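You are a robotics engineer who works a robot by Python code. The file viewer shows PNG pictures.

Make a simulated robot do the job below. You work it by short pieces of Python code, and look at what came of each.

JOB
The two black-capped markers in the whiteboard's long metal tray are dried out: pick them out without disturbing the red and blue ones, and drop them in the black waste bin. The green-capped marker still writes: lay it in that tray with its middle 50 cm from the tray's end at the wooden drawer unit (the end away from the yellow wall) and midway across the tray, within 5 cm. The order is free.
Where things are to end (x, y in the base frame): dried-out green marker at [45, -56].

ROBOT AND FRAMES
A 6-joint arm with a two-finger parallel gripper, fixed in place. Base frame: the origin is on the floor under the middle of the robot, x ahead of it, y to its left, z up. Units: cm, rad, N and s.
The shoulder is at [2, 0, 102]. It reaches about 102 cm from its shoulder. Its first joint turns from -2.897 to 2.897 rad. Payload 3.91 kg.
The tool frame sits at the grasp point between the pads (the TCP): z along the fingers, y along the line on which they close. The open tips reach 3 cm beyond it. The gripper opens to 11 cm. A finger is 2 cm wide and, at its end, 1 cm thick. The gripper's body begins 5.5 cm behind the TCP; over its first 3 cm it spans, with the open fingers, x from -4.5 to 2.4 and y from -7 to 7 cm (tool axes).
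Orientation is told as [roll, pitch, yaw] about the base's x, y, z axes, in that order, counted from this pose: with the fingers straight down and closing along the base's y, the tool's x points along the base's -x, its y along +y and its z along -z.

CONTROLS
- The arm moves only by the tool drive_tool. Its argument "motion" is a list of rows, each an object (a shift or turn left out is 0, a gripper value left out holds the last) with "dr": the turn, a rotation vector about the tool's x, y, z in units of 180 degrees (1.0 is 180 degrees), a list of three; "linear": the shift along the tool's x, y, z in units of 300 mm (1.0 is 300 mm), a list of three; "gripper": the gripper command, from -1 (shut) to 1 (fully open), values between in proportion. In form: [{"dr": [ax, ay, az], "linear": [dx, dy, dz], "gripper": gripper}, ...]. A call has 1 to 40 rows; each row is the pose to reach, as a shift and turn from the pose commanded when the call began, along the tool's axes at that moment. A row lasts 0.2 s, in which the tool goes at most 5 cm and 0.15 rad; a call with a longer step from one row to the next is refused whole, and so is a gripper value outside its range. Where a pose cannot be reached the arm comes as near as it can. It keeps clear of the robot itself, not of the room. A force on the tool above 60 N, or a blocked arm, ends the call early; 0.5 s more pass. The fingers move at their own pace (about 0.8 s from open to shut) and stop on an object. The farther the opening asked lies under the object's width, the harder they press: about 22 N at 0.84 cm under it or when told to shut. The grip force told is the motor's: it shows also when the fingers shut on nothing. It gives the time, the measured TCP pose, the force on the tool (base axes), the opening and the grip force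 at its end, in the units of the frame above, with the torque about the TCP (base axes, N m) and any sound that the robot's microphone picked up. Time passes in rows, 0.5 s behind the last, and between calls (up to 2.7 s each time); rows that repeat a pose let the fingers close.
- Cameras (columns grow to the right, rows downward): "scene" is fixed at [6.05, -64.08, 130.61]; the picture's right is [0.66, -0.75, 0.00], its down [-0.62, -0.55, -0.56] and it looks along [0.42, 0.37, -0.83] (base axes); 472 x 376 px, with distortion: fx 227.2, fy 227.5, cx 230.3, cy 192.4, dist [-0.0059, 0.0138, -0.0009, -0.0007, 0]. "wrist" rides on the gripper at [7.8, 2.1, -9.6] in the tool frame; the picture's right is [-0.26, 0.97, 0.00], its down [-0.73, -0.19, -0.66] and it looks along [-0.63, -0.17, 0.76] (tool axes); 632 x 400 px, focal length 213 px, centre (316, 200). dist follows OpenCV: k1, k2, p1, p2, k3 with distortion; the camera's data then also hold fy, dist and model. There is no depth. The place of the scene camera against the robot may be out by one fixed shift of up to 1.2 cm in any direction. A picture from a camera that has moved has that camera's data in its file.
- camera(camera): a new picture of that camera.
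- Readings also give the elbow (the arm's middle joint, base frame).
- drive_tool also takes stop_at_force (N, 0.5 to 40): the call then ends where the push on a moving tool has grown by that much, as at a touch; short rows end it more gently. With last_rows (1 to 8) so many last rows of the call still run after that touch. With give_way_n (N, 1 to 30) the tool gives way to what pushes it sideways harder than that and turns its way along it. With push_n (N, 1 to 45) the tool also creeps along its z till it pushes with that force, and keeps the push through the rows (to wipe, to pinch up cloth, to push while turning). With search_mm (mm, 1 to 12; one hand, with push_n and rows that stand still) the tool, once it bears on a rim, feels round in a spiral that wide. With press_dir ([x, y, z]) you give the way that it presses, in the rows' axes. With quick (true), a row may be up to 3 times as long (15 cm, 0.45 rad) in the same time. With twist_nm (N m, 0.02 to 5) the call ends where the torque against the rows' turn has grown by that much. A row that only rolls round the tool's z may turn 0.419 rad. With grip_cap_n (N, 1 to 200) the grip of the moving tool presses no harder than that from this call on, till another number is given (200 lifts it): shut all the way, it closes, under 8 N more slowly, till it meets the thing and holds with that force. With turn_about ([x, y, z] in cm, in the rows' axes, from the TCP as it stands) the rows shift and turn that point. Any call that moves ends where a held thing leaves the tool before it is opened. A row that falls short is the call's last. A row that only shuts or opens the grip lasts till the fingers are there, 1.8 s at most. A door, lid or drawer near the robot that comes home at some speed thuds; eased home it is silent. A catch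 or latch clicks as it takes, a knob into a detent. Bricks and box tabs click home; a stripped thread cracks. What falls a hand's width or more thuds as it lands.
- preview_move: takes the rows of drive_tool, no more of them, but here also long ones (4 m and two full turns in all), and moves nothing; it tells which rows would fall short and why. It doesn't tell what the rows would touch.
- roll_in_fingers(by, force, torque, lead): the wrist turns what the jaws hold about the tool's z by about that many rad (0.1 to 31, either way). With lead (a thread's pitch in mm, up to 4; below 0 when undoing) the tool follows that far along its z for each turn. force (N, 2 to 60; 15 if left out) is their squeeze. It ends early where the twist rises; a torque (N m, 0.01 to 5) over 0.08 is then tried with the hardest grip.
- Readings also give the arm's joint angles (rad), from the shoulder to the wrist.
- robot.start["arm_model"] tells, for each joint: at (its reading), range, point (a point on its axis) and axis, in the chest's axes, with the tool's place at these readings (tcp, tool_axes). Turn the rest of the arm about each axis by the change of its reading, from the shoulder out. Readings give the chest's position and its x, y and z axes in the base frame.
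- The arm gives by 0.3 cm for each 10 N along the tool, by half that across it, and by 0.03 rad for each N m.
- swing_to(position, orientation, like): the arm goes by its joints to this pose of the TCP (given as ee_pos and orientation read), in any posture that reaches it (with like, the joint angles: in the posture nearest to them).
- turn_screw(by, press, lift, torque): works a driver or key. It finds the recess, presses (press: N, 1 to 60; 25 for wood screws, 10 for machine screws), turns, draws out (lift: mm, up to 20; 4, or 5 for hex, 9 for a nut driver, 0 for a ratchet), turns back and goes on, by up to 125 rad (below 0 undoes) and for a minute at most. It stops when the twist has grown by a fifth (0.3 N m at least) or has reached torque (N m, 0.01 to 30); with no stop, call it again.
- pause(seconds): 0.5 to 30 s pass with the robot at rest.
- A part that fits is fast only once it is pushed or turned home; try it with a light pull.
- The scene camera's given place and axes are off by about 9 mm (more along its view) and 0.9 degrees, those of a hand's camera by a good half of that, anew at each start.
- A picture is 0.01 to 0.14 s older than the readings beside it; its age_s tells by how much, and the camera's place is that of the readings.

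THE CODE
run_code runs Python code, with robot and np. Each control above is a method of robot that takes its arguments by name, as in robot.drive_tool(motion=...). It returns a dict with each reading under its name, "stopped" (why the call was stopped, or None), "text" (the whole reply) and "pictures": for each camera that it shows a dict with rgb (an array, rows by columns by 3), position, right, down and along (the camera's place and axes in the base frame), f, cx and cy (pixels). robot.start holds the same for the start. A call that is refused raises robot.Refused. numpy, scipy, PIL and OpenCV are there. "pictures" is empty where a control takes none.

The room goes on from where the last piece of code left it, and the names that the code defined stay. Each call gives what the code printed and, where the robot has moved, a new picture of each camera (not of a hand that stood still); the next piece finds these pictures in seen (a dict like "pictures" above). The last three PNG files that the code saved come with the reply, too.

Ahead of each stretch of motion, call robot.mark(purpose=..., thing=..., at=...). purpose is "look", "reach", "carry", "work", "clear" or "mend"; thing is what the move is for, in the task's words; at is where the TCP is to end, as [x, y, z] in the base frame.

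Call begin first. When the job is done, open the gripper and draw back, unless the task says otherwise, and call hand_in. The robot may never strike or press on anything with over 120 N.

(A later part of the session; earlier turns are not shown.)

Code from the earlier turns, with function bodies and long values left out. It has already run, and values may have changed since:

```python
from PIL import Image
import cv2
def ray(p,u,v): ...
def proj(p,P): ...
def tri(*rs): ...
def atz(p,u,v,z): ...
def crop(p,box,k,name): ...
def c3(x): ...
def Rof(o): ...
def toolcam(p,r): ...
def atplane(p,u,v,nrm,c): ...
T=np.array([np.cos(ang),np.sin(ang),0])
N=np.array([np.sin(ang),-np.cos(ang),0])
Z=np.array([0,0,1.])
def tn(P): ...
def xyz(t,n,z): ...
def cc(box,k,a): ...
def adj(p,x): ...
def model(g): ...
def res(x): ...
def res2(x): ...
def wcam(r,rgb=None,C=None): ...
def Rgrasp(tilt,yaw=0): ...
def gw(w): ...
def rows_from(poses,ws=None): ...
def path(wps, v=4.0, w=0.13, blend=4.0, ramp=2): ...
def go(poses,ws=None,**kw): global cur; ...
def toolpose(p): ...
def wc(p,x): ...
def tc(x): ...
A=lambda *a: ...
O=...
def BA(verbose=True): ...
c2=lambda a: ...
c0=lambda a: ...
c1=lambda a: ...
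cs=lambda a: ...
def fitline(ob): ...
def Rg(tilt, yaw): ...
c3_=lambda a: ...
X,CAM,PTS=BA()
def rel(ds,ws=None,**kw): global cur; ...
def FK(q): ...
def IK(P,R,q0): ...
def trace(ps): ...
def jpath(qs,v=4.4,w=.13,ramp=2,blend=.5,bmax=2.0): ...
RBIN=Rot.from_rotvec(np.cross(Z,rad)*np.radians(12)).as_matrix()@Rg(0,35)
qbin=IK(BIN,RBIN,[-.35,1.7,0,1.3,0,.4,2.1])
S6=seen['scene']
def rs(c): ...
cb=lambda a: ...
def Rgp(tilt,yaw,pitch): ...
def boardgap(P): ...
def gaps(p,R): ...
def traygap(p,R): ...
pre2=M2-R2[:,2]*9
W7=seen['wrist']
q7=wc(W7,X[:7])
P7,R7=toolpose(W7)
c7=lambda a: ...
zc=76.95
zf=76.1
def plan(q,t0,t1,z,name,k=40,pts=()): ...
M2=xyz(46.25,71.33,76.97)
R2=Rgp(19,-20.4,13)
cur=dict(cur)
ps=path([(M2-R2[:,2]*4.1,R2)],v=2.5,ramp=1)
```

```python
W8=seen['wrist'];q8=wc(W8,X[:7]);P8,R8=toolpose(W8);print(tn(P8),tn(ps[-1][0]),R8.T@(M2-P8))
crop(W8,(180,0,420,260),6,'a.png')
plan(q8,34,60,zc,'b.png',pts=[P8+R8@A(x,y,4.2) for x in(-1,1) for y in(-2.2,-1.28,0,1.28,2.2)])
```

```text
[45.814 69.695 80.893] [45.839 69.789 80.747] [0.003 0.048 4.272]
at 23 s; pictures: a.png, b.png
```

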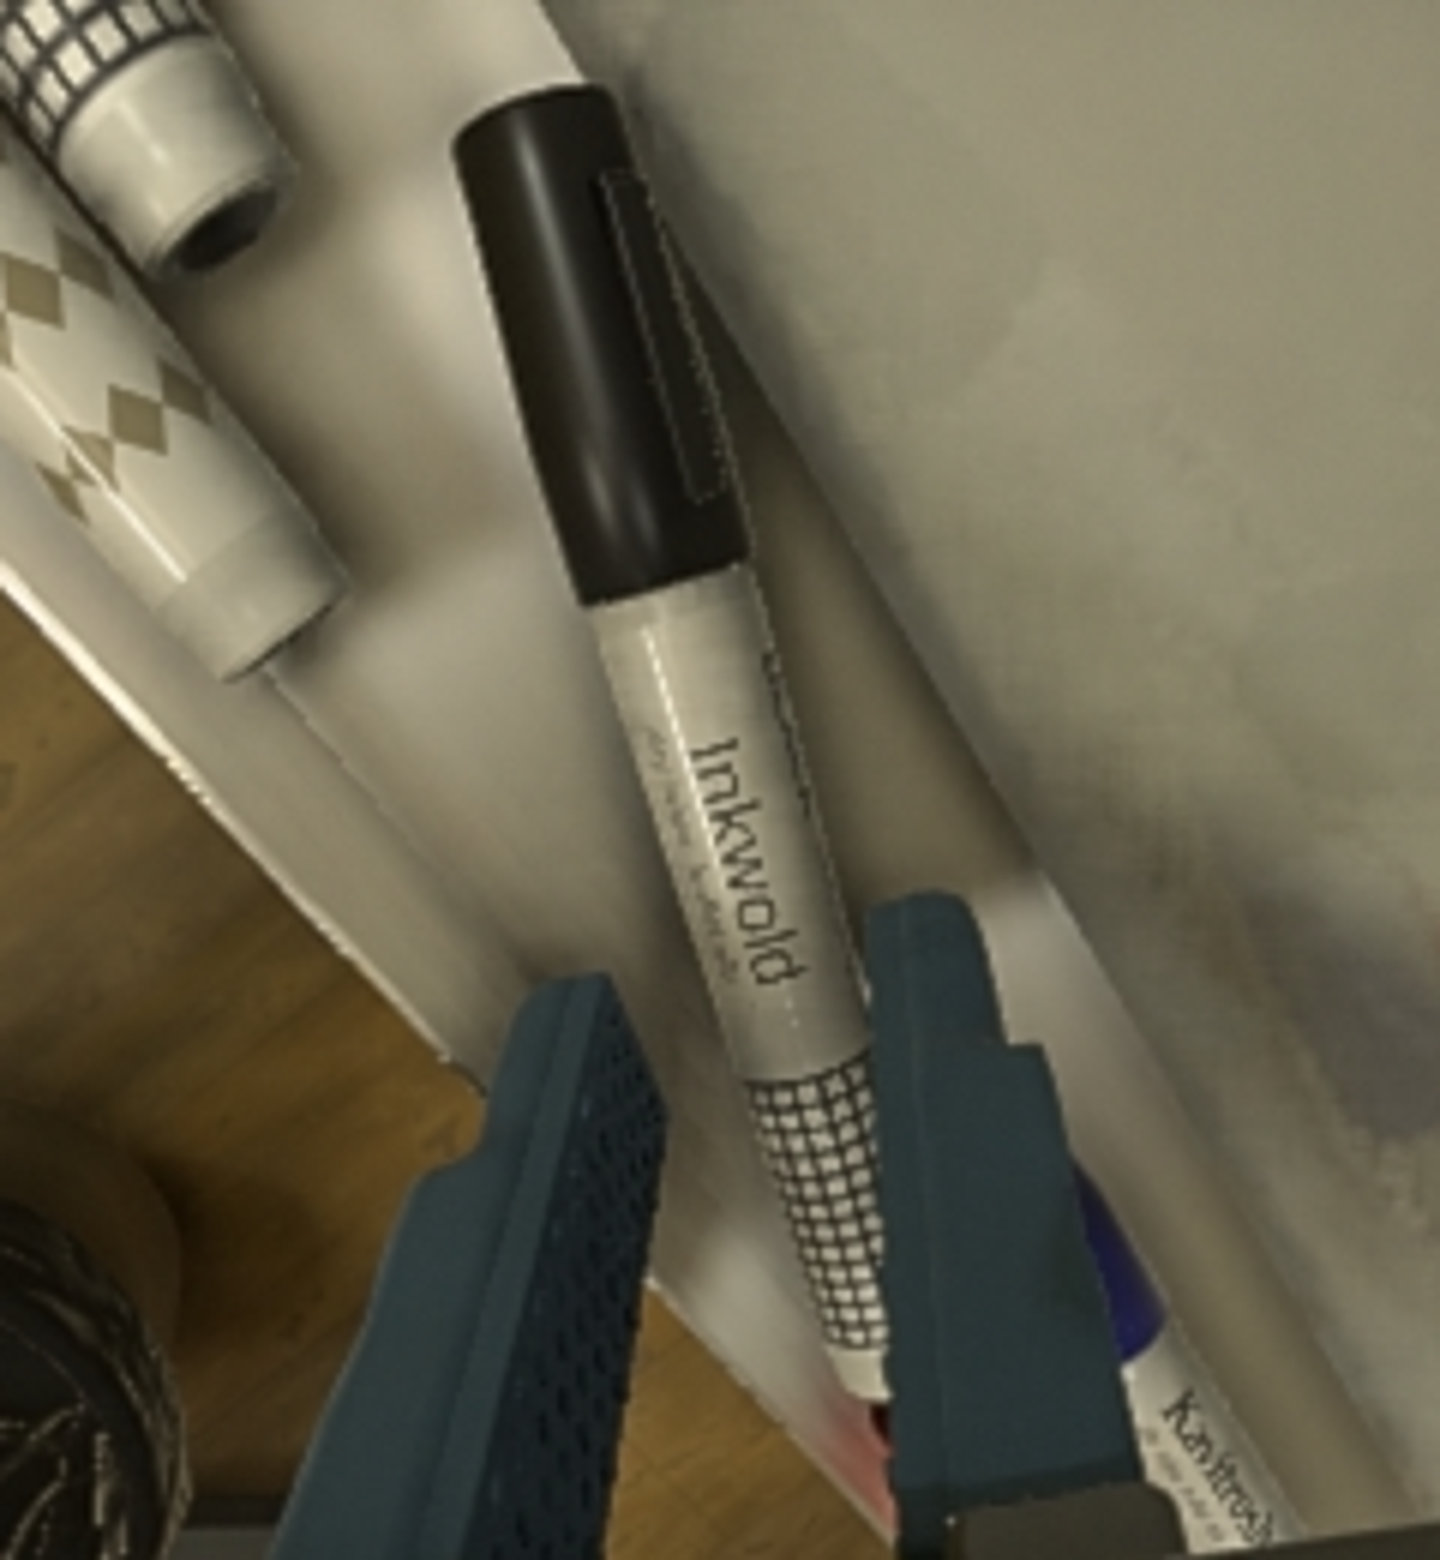

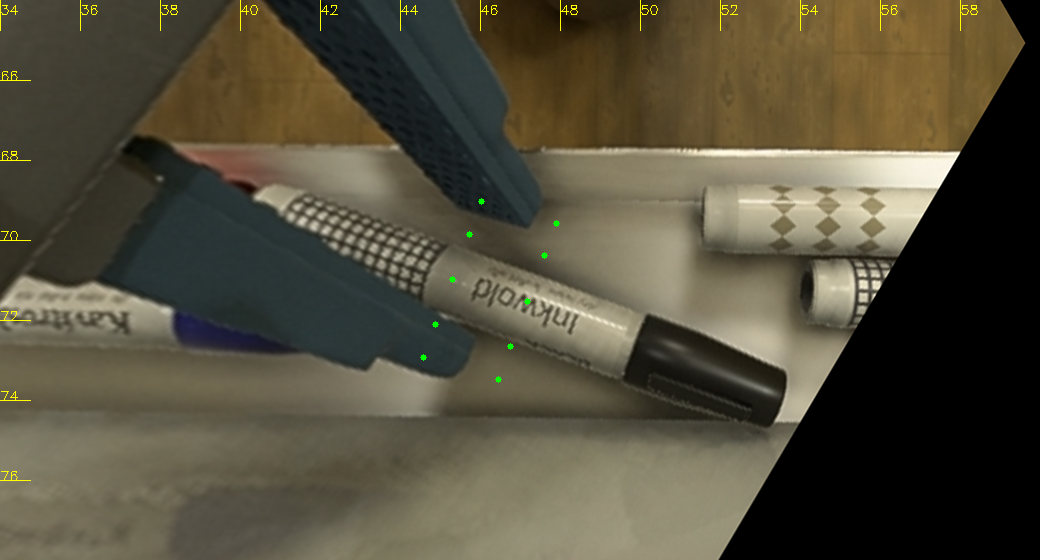

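```python
r=rel([(0,0,z) for z in (.4,.75,1.0,1.18,1.32,1.44,1.54,1.64,1.74)],stop_at_force=3)
if r['ee_pos'][2]<79.85:
    r=rel([(0,0,.05),(0,0,.1),(0,0,.1)],[.6]*3)
```

```text
time: 24.7
ee_pos: [82.3, -16.19, 79.82]
orientation: [0.336, 0.219, -2.627]
ft_force: [-0.5, -0.4, -0.1]
moment: [0.01, 0.01, -0.01]
width: 2.55
grasp_force: 0.0
joint angles: [0.168, 1.262, 0.0, 0.728, -0.182, 0.782, 2.602]
elbow: [40.28, -6.56, 117.53]
joints allow a turn about the tool's z of: [0.349, -5.585]
chest position: [-0.01, -0.03, 101.97]
chest axes: [[1.0, 0.0, 0.0], [0.0, 1.0, 0.0], [0.0, 0.0, 1.0]]
stopped in row 8: the force on the tool changed by as much as was asked; the commanded pose now lies on the row's line, as far along as the tool got
tn [46.015 70.129 79.82 ] stopped stopped in row 8: the force on the tool changed by as much as was asked; the commanded pose now lies on the row's line, as far along as the tool got
time: 25.6
ee_pos: [82.31, -16.19, 79.77]
orientation: [0.337, 0.222, -2.628]
ft_force: [0.0, -0.3, 1.7]
moment: [0.02, -0.1, 0.0]
width: 1.59
grasp_force: 22.2
joint angles: [0.168, 1.262, 0.0, 0.731, -0.182, 0.777, 2.604]
elbow: [40.54, -6.53, 117.74]
joints allow a turn about the tool's z of: [0.349, -5.585]
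chest position: [-0.02, -0.03, 101.97]
chest axes: [[1.0, 0.0, 0.0001], [0.0, 1.0, 0.0], [-0.0001, 0.0, 1.0]]
tn [46.022 70.136 79.77 ] stopped None
at 26 s; pictures: scene, wrist
```

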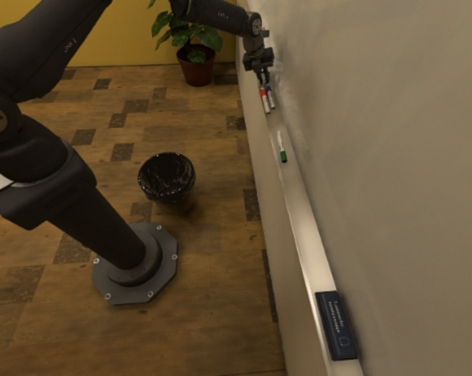

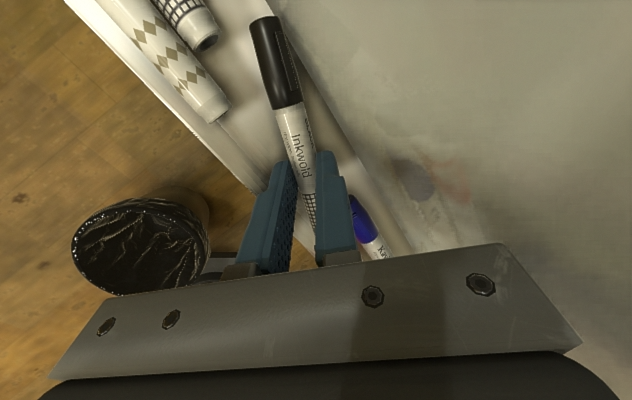

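```python
p0=np.array(cur['ee_pos']);Rc=Rof(cur['orientation']);keep=cur
first=[(p0+xyz(.03,-.08,.5),Rc),(p0+xyz(.1,-.2,1.5),Rc)]
cur=dict(keep);cur['ee_pos']=list(first[-1][0])
qa=IK(p0+xyz(.1,-1.2,7),Rc,cur['joint angles']);qb=IK(xyz(43,56,86),Rgp(13,-10,10),qa)
BIN2=A(41.6,13.7,36)-RBIN[:,2]*2.7;qbin=IK(BIN2,RBIN,qbin)
ps=first+jpath([qa,qb,qbin]);cur=keep
trace(ps[:9]);print([traygap(*a) for a in ps],[min(gaps(*a)) for a in ps[:7]])
pv=robot.preview_move(motion=rows_from(ps))['text'];print(len(ps),pv)
if 'every row' in pv:
    robot.mark(purpose='carry',thing='second black-capped marker to the black waste bin',at=list(map(float,BIN2)))
    r=go(ps)
```

```text
[46.1 70.1 80.3] [ 0.17  1.25  0.    0.74 -0.18  0.78  2.6 ]
[46.1 69.9 81.3] [ 0.16  1.23  0.    0.74 -0.18  0.79  2.6 ]
[46.1 69.7 82.7] [ 0.16  1.21  0.    0.75 -0.18  0.8   2.6 ]
[46.1 68.8 85.3] [ 0.16  1.15  0.    0.79 -0.17  0.83  2.59]
[45.5 64.7 86.4] [ 0.14  1.06  0.    0.94 -0.14  0.8   2.55]
[44.6 60.6 86. ] [ 0.12  0.99  0.    1.09 -0.11  0.75  2.49]
[44.4 56.8 84. ] [ 0.1   0.97  0.    1.19 -0.09  0.71  2.45]
[45.  53.8 81. ] [ 0.07  0.99  0.    1.24 -0.07  0.68  2.41]
[45.9 51.6 77.4] [ 0.04  1.04  0.    1.24 -0.06  0.66  2.38]
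[0.0, 0.0, 0.9, 3.5, 6.2, 6.9, 8.5, 10.7, 12.8, 13.5, 15.4, 17.6, 20.0, 22.5, 25.5, 28.9, 32.4, 36.1, 39.8, 43.5, 46.0, 47.2] [1.22, 1.35, 1.57, 2.47, 6.23, 10.15, 13.73]
22 every row is in reach
time: 30.4
ee_pos: [42.4, 13.87, 38.46]
orientation: [-0.186, -0.11, -1.723]
ft_force: [0.0, -0.1, 0.4]
moment: [-0.03, 0.0, -0.02]
width: 1.59
grasp_force: 22.0
joint angles: [-0.337, 1.731, 0.0, 1.211, -0.023, 0.415, 2.093]
elbow: [41.56, 14.11, 98.56]
joints allow a turn about the tool's z of: [0.873, -5.061]
chest position: [-0.01, -0.03, 101.97]
chest axes: [[1.0, 0.0, 0.0], [0.0, 1.0, 0.0], [0.0, 0.0, 1.0]]
tn [39.575 20.589 38.46 ] stopped None []
at 30 s; pictures: scene, wrist
```

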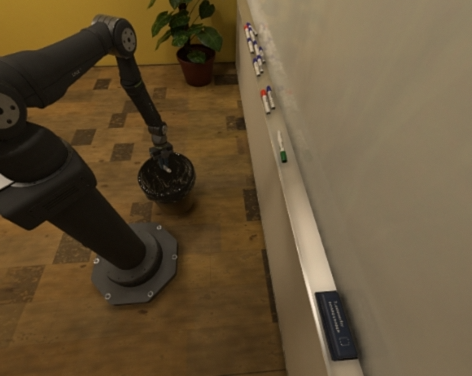

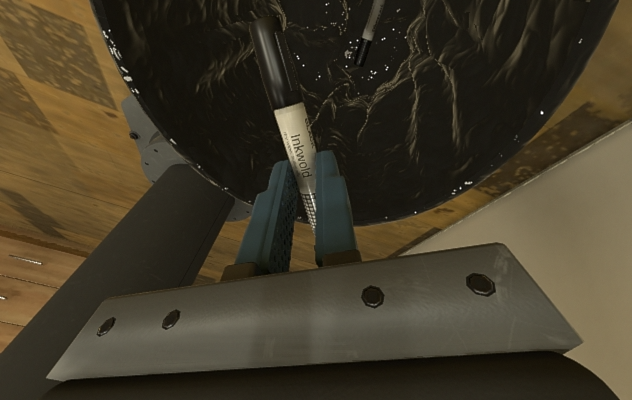

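```python
S9=seen['scene']
robot.mark(purpose='clear',thing='second black-capped marker, dropped in the black waste bin',at=list(map(float,BIN2)))
r=rel([(0,0,0)],[3.2])
im=Image.fromarray(np.hstack([S6['rgb'][15:175,235:300],S9['rgb'][15:175,235:300]]));im.resize((im.width*8,im.height*8),Image.BICUBIC).save('a.png')
for n in('gcap','gend','bend','bcap'):
    print(n,[tn(atz(CAM[v],*px,77.0)) for v,px in O[n].items()])
print('tray end',tn(atz(CAM['W1'],*cc((70,190),10,(190,574)),77.35)),tn(atz(CAM['W1'],*cc((70,190),10,(555,678)),76.1)),'goal',tn(A(45,-56,0)))
```

```text
time: 31.2
ee_pos: [42.4, 13.87, 38.47]
orientation: [-0.186, -0.11, -1.723]
ft_force: [0.3, 0.3, -0.2]
mean force: [-0.01, 0.06, -0.1]
moment: [-0.03, -0.02, 0.02]
width: 3.21
grasp_force: 0.1
joint angles: [-0.337, 1.731, 0.0, 1.211, -0.021, 0.415, 2.093]
elbow: [41.56, 14.11, 98.56]
joints allow a turn about the tool's z of: [0.873, -5.061]
chest position: [-0.01, -0.03, 101.97]
chest axes: [[1.0, 0.0, 0.0], [0.0, 1.0, 0.0], [0.0, 0.0, 1.0]]
heard: thud, thud
tn [39.575 20.589 38.47 ] stopped None
gcap [array([ 4.277, 69.955, 77.   ]), array([ 4.356, 70.088, 77.   ]), array([ 4.305, 70.036, 77.   ])]
gend [array([15.685, 70.657, 77.   ]), array([15.834, 70.84 , 77.   ])]
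bend [array([ 0.568, 70.499, 77.   ]), array([ 0.495, 70.593, 77.   ]), array([ 0.518, 70.689, 77.   ]), array([ 0.591, 70.703, 77.   ])]
bcap [array([-11.073,  69.809,  77.   ]), array([-11.136,  69.919,  77.   ]), array([-11.221,  69.804,  77.   ]), array([-11.182,  69.83 ,  77.   ])]
tray end [-58.607  66.244  77.35 ] [-58.92   73.189  76.1  ] goal [-8.526 71.332  0.   ]
at 31 s; pictures: scene, wrist, a.png
```

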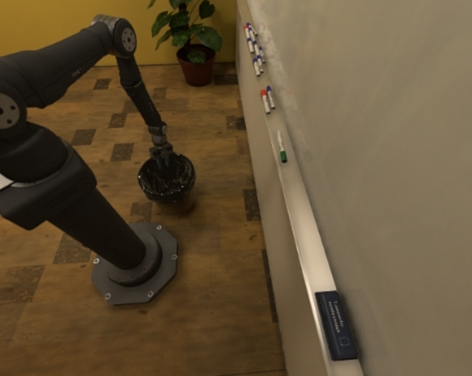

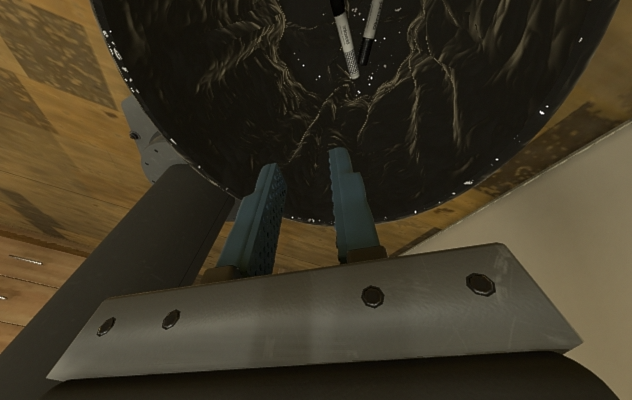

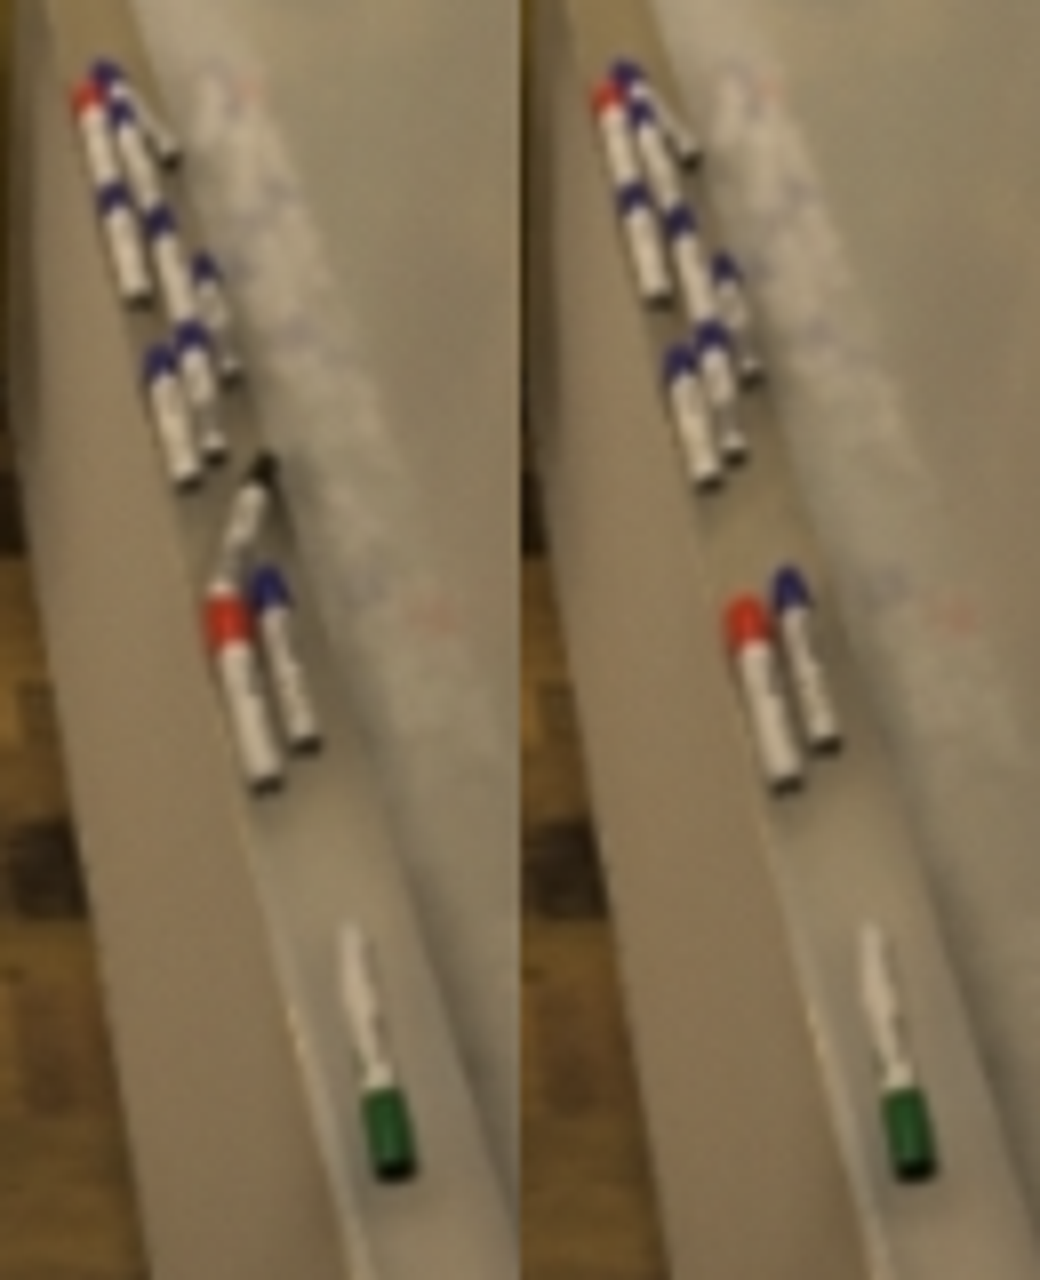

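```python
MG=xyz(9.1,70.33,76.97);RG=Rg(18,-3.6)
qg=IK(MG-RG[:,2]*4.8,RG,[.67,.97,0,1.28,0,.6,1.7]);qp=IK(MG-RG[:,2]*10.5,RG,qg);qv=IK(xyz(16,56,87),Rg(12,2),qp)
ps=jpath([qv,qp,qg],ramp=3);trace(ps[-9:]);print([traygap(*a) for a in ps],[min(gaps(*a)) for a in ps[-5:]])
pv=robot.preview_move(motion=rows_from(ps))['text'];print(len(ps),pv)
if 'every row' in pv:
    robot.mark(purpose='reach',thing='green-capped marker',at=list(map(float,MG-RG[:,2]*2.6)))
    r=go(ps,[2.6]*len(ps))
```

```text
[24.2 54.1 79. ] [ 0.35  0.88  0.    1.54 -0.07  0.6   1.92]
[21.3 55.1 81.9] [ 0.4   0.81  0.    1.56 -0.08  0.61  1.9 ]
[18.2 56.5 84.6] [ 0.46  0.76  0.    1.57 -0.08  0.62  1.89]
[15.3 58.8 86.4] [ 0.52  0.75  0.    1.54 -0.09  0.63  1.87]
[12.8 62.2 87. ] [ 0.57  0.77  0.    1.47 -0.1   0.64  1.86]
[10.5 65.8 86.4] [ 0.62  0.83  0.    1.39 -0.1   0.63  1.85]
[ 9.3 67.9 84.6] [ 0.64  0.89  0.    1.33 -0.11  0.61  1.85]
[ 9.2 68.6 82.6] [ 0.64  0.93  0.    1.31 -0.11  0.59  1.85]
[ 9.2 68.8 81.5] [ 0.64  0.96  0.    1.3  -0.11  0.58  1.85]
[46.1, 44.0, 40.9, 36.8, 32.7, 28.8, 25.0, 21.6, 18.5, 16.0, 14.1, 12.0, 10.5, 10.0, 10.3, 9.3, 8.7, 8.1, 7.0, 5.7, 3.1, 0.9, 0.0] [8.24, 4.81, 2.7, 2.06, 1.77]
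23 every row is in reach
time: 37.0
ee_pos: [55.47, -41.83, 81.26]
orientation: [0.31, 0.004, -2.403]
ft_force: [0.1, 0.0, 0.0]
moment: [-0.01, 0.05, 0.01]
width: 2.61
grasp_force: 0.1
joint angles: [0.648, 0.96, 0.0, 1.299, -0.098, 0.579, 1.833]
elbow: [28.11, -19.78, 128.16]
joints allow a turn about the tool's z of: [1.047, -4.712]
chest position: [-0.01, -0.03, 101.97]
chest axes: [[1.0, 0.0, 0.0], [0.0, 1.0, 0.0], [0.0, 0.0, 1.0]]
tn [ 8.924 68.899 81.26 ] stopped None []
at 37 s; pictures: scene, wrist
```

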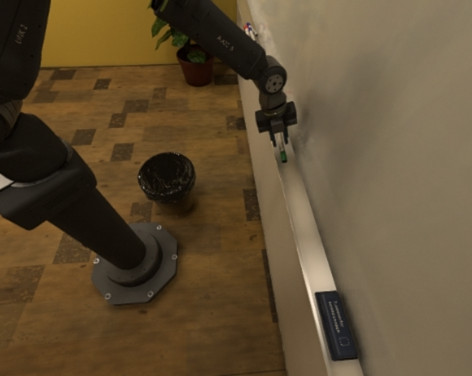

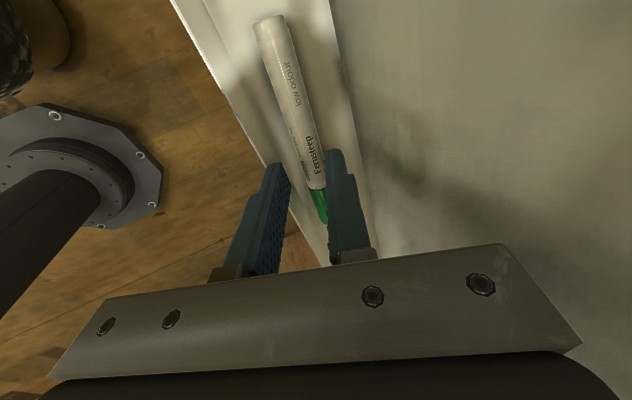

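```python
W10=seen['wrist'];q10=wc(W10,X[:7]);P10,R10=toolpose(W10);d=R10.T@(MG-P10);print(tn(P10),d)
plan(q10,-4,22,zc,'b.png',pts=[P10+R10@A(x,y,d[2]) for x in(-1,1) for y in(-2.2,-1.3,0,1.3,2.2)]+[P10+R10@A(x,0,d[2]) for x in(-6.7,6.7)])
```

```text
[ 8.731 68.768 81.36 ] [0.447 0.13  4.651]
at 37 s; pictures: b.png
```

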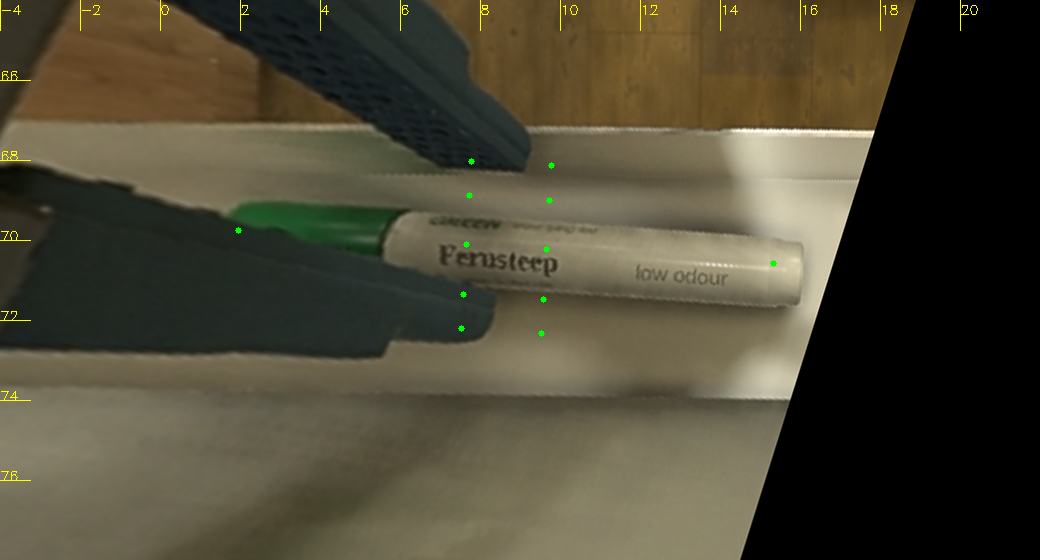

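```python
r=rel([(min(.45,z*.6),min(.32,z*.55),z) for z in (.35,.8,1.25,1.6,1.82,1.97,2.09,2.19,2.29,2.39)],stop_at_force=3)
if r['ee_pos'][2]<79.7:
    r=rel([(0,-.05,.05),(0,-.1,.08),(0,-.1,.08)],[.6]*3)
```

```text
time: 38.9
ee_pos: [56.15, -42.25, 79.71]
orientation: [0.311, 0.003, -2.406]
ft_force: [-0.4, 0.2, 0.0]
moment: [0.0, 0.0, 0.0]
width: 2.59
grasp_force: 0.2
joint angles: [0.644, 1.0, 0.0, 1.265, -0.101, 0.572, 1.838]
elbow: [28.82, -20.46, 127.11]
joints allow a turn about the tool's z of: [1.047, -4.712]
chest position: [-0.01, -0.03, 101.97]
chest axes: [[1.0, 0.0, 0.0], [0.0, 1.0, 0.0], [0.0, 0.0, 1.0]]
stopped in row 7: the force on the tool changed by as much as was asked; the commanded pose now lies on the row's line, as far along as the tool got
tn [ 9.1   69.678 79.71 ] stopped stopped in row 7: the force on the tool changed by as much as was asked; the commanded pose now lies on the row's line, as far along as the tool got
at 39 s; pictures: scene, wrist
```

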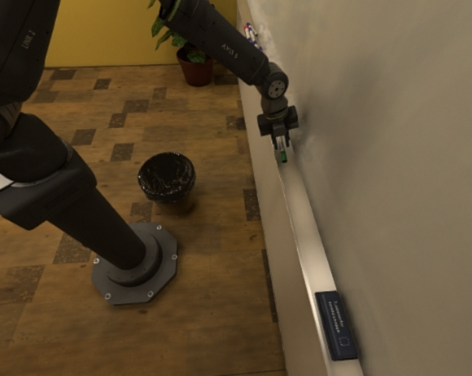

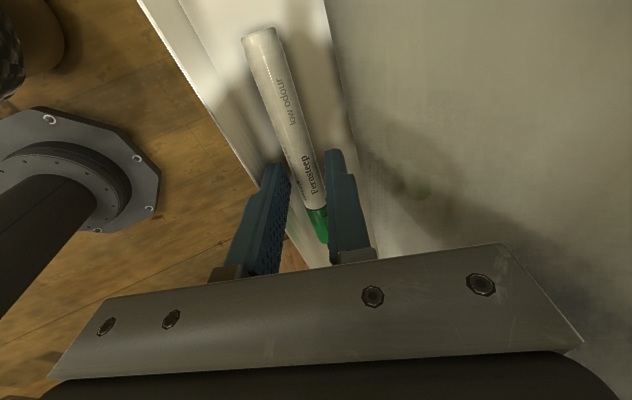

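```python
print(tn(toolpose(seen['wrist'])[0]))
r=rel([(0,-.03,.06),(0,-.06,.13),(0,-.06,.13)],[.6]*3)
```

```text
[ 9.138 69.693 79.739]
time: 40.1
ee_pos: [56.1, -42.29, 79.67]
orientation: [0.313, 0.004, -2.406]
ft_force: [0.0, 0.5, 3.8]
moment: [0.06, -0.02, 0.03]
width: 1.6
grasp_force: 22.0
joint angles: [0.646, 1.0, 0.0, 1.267, -0.099, 0.569, 1.834]
elbow: [28.83, -20.4, 127.13]
joints allow a turn about the tool's z of: [1.047, -4.712]
chest position: [-0.02, -0.03, 101.97]
chest axes: [[1.0, 0.0, 0.0001], [0.0, 1.0, 0.0], [-0.0001, 0.0, 1.0]]
tn [ 9.036 69.671 79.67 ] stopped None
at 40 s; pictures: scene, wrist
```

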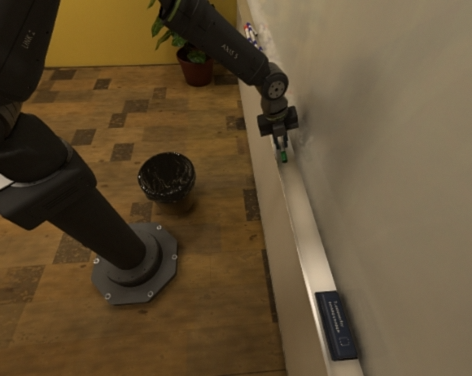

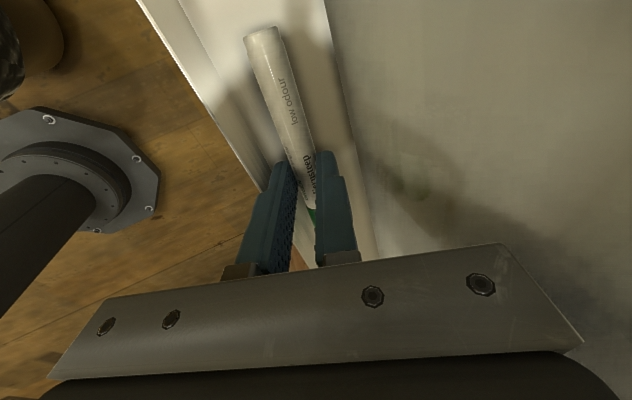

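```python
p0=np.array(cur['ee_pos']);Rc=Rof(cur['orientation']);RP=Rg(18,-.8)
goal=xyz(-8.65,69.65,79.6)
ps=[(p0-Rc[:,2]*.5,Rc)]+path([(p0-Rc[:,2]*4.5,Rc),(goal-RP[:,2]*4.5,RP),(goal-RP[:,2]*1.0,RP)],v=3.2,blend=4)
print([min(gaps(*a)) for a in ps],gaps(goal,RP))
robot.mark(purpose='carry',thing='green-capped marker to 50 cm from the tray\'s drawer end',at=list(map(float,goal)))
r=go(ps)
if r['stopped'] is None and r['width']>1.3:
    h=(r['ee_pos'][2]-79.6)/.951
    r=rel([(0,0,z) for z in (h*.4,h*.7,h-.12,h,h+.1,h+.2,h+.3,h+.4)],stop_at_force=2.5)
```

```text
[1.1, 1.24, 1.81, 2.29, 2.31, 2.3, 2.28, 2.27, 2.25, 1.99, 1.45, 1.16] [0.85, 2.45, 3.58]
time: 43.0
ee_pos: [43.38, -54.49, 80.38]
orientation: [0.313, -0.006, -2.365]
ft_force: [0.5, -0.6, -0.4]
moment: [-0.01, 0.02, -0.03]
width: 1.6
grasp_force: 22.2
joint angles: [0.932, 0.984, 0.0, 1.279, 0.066, 0.567, 1.382]
elbow: [21.69, -26.88, 128.04]
joints allow a turn about the tool's z of: [1.571, -4.363]
chest position: [-0.01, -0.03, 101.97]
chest axes: [[1.0, 0.0, 0.0], [0.0, 1.0, 0.0], [0.0, 0.0, 1.0]]
tn [-8.58  69.118 80.38 ] stopped None []
time: 44.6
ee_pos: [43.6, -54.66, 79.85]
orientation: [0.313, -0.005, -2.366]
ft_force: [0.1, -0.3, 0.5]
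moment: [0.02, -0.05, 0.03]
width: 1.6
grasp_force: 21.7
joint angles: [0.932, 0.998, 0.0, 1.269, 0.068, 0.564, 1.381]
elbow: [22.0, -27.12, 127.4]
joints allow a turn about the tool's z of: [1.571, -4.363]
chest position: [-0.01, -0.03, 101.97]
chest axes: [[1.0, 0.0, 0.0], [0.0, 1.0, 0.0], [0.0, 0.0, 1.0]]
stopped in row 6: the force on the tool changed by as much as was asked; the commanded pose now lies on the row's line, as far along as the tool got
tn [-8.548 69.395 79.85 ] stopped stopped in row 6: the force on the tool changed by as much as was asked; the commanded pose now lies on the row's line, as far along as the tool got
at 45 s; pictures: scene, wrist
```

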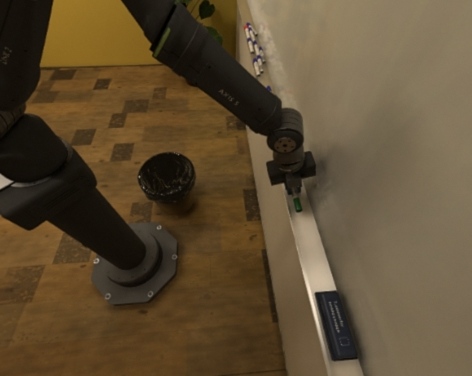

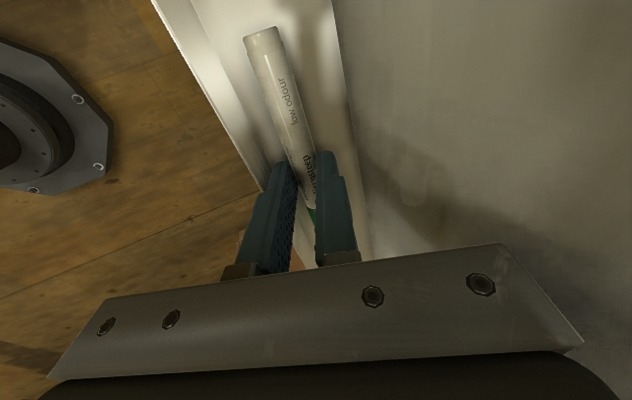

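```python
p0=np.array(cur['ee_pos']);Rc=Rof(cur['orientation']);end=p0-Rc[:,2]*17-N*3
robot.mark(purpose='clear',thing='green-capped marker',at=list(map(float,end)))
r=rel([(0,.02,0),(0,.04,-.03),(0,.06,-.08)],[2.5]*3)
if r['width']>2.2:
    p0=np.array(cur['ee_pos'])
    r=go([(p0-Rc[:,2]*.5,Rc)]+path([(p0-Rc[:,2]*7,Rc),(end,Rc)],v=3.8))
```

```text
time: 45.7
ee_pos: [43.71, -54.76, 79.91]
orientation: [0.314, 0.004, -2.364]
ft_force: [0.6, 1.3, -0.3]
moment: [-0.02, 0.02, 0.02]
width: 2.5
grasp_force: 0.1
joint angles: [0.935, 1.0, 0.0, 1.265, 0.086, 0.569, 1.367]
elbow: [22.02, -27.22, 127.26]
joints allow a turn about the tool's z of: [1.571, -4.363]
chest position: [-0.01, -0.03, 101.97]
chest axes: [[1.0, 0.0, 0.0], [0.0, 1.0, 0.0], [0.0, 0.0, 1.0]]
tn [-8.542 69.543 79.91 ] stopped None
time: 47.7
ee_pos: [37.44, -48.83, 95.9]
orientation: [0.314, -0.005, -2.364]
ft_force: [-0.2, -0.1, 0.1]
moment: [-0.01, -0.01, 0.02]
width: 2.5
grasp_force: 0.0
joint angles: [0.956, 0.6, 0.0, 1.508, 0.066, 0.724, 1.365]
elbow: [14.27, -17.56, 138.19]
joints allow a turn about the tool's z of: [1.571, -4.363]
chest position: [-0.01, -0.03, 101.97]
chest axes: [[1.0, 0.0, 0.0], [0.0, 1.0, 0.0], [0.0, 0.0, 1.0]]
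tn [-8.692 60.914 95.9  ] stopped None []
at 48 s; pictures: scene, wrist
```

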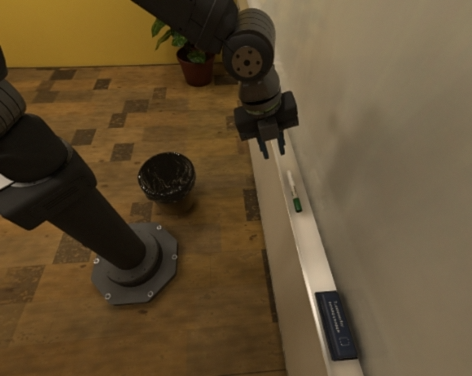

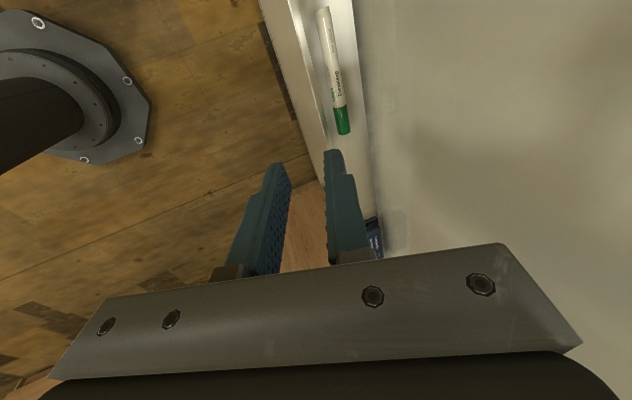

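```python
Wa=seen['wrist'];Wb=robot.camera(camera='wrist')['pictures']['wrist']
def gc(p):
    a=p['rgb'].astype(int);m=(a[...,1]>a[...,0]+25)&(a[...,1]>a[...,2]+20);v,u=np.nonzero(m);return u.mean(),v.mean()
print(gc(Wa),gc(Wb))
q=wc(Wb,X[:7]);e1=atz(q,322,8,77);e2=atz(q,344.5,133,77);m=(e1+e2)/2
print('middle',m,tn(m),'length',np.linalg.norm(e1-e2),'from end',tn(m)[0]+58.75,'off midline',tn(m)[1]-70.55)
plan(q,-22,2,zc,'a.png')
```

```text
(np.float64(341.75824175824175), np.float64(120.75457875457876)) (np.float64(341.77121771217713), np.float64(120.67158671586716))
middle [ 44.131 -55.252  77.   ] [-8.599 70.189 77.   ] length 13.774313944710537 from end 50.15078703308372 off midline -0.36143109949584584
at 48 s; pictures: a.png
```

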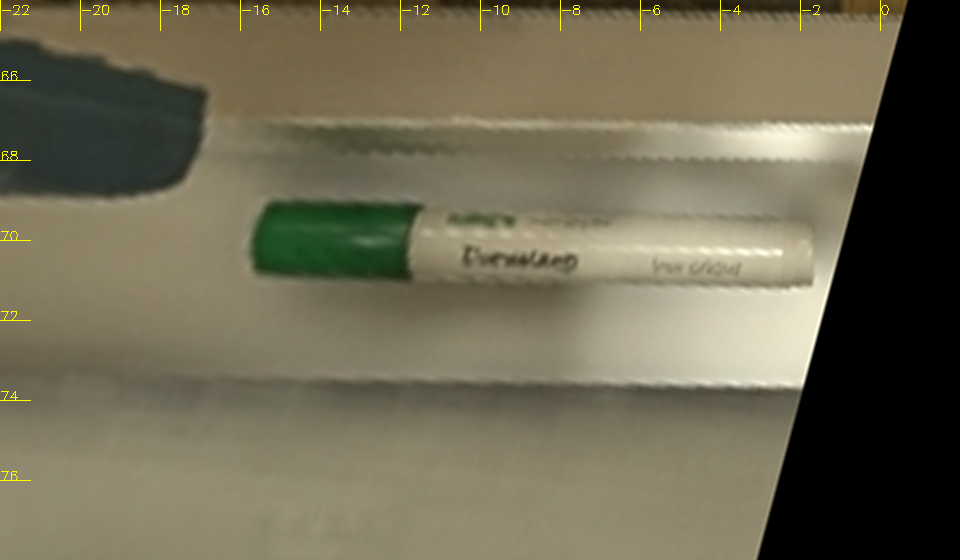

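Request:
hand_in()

```text
Handed in.
```

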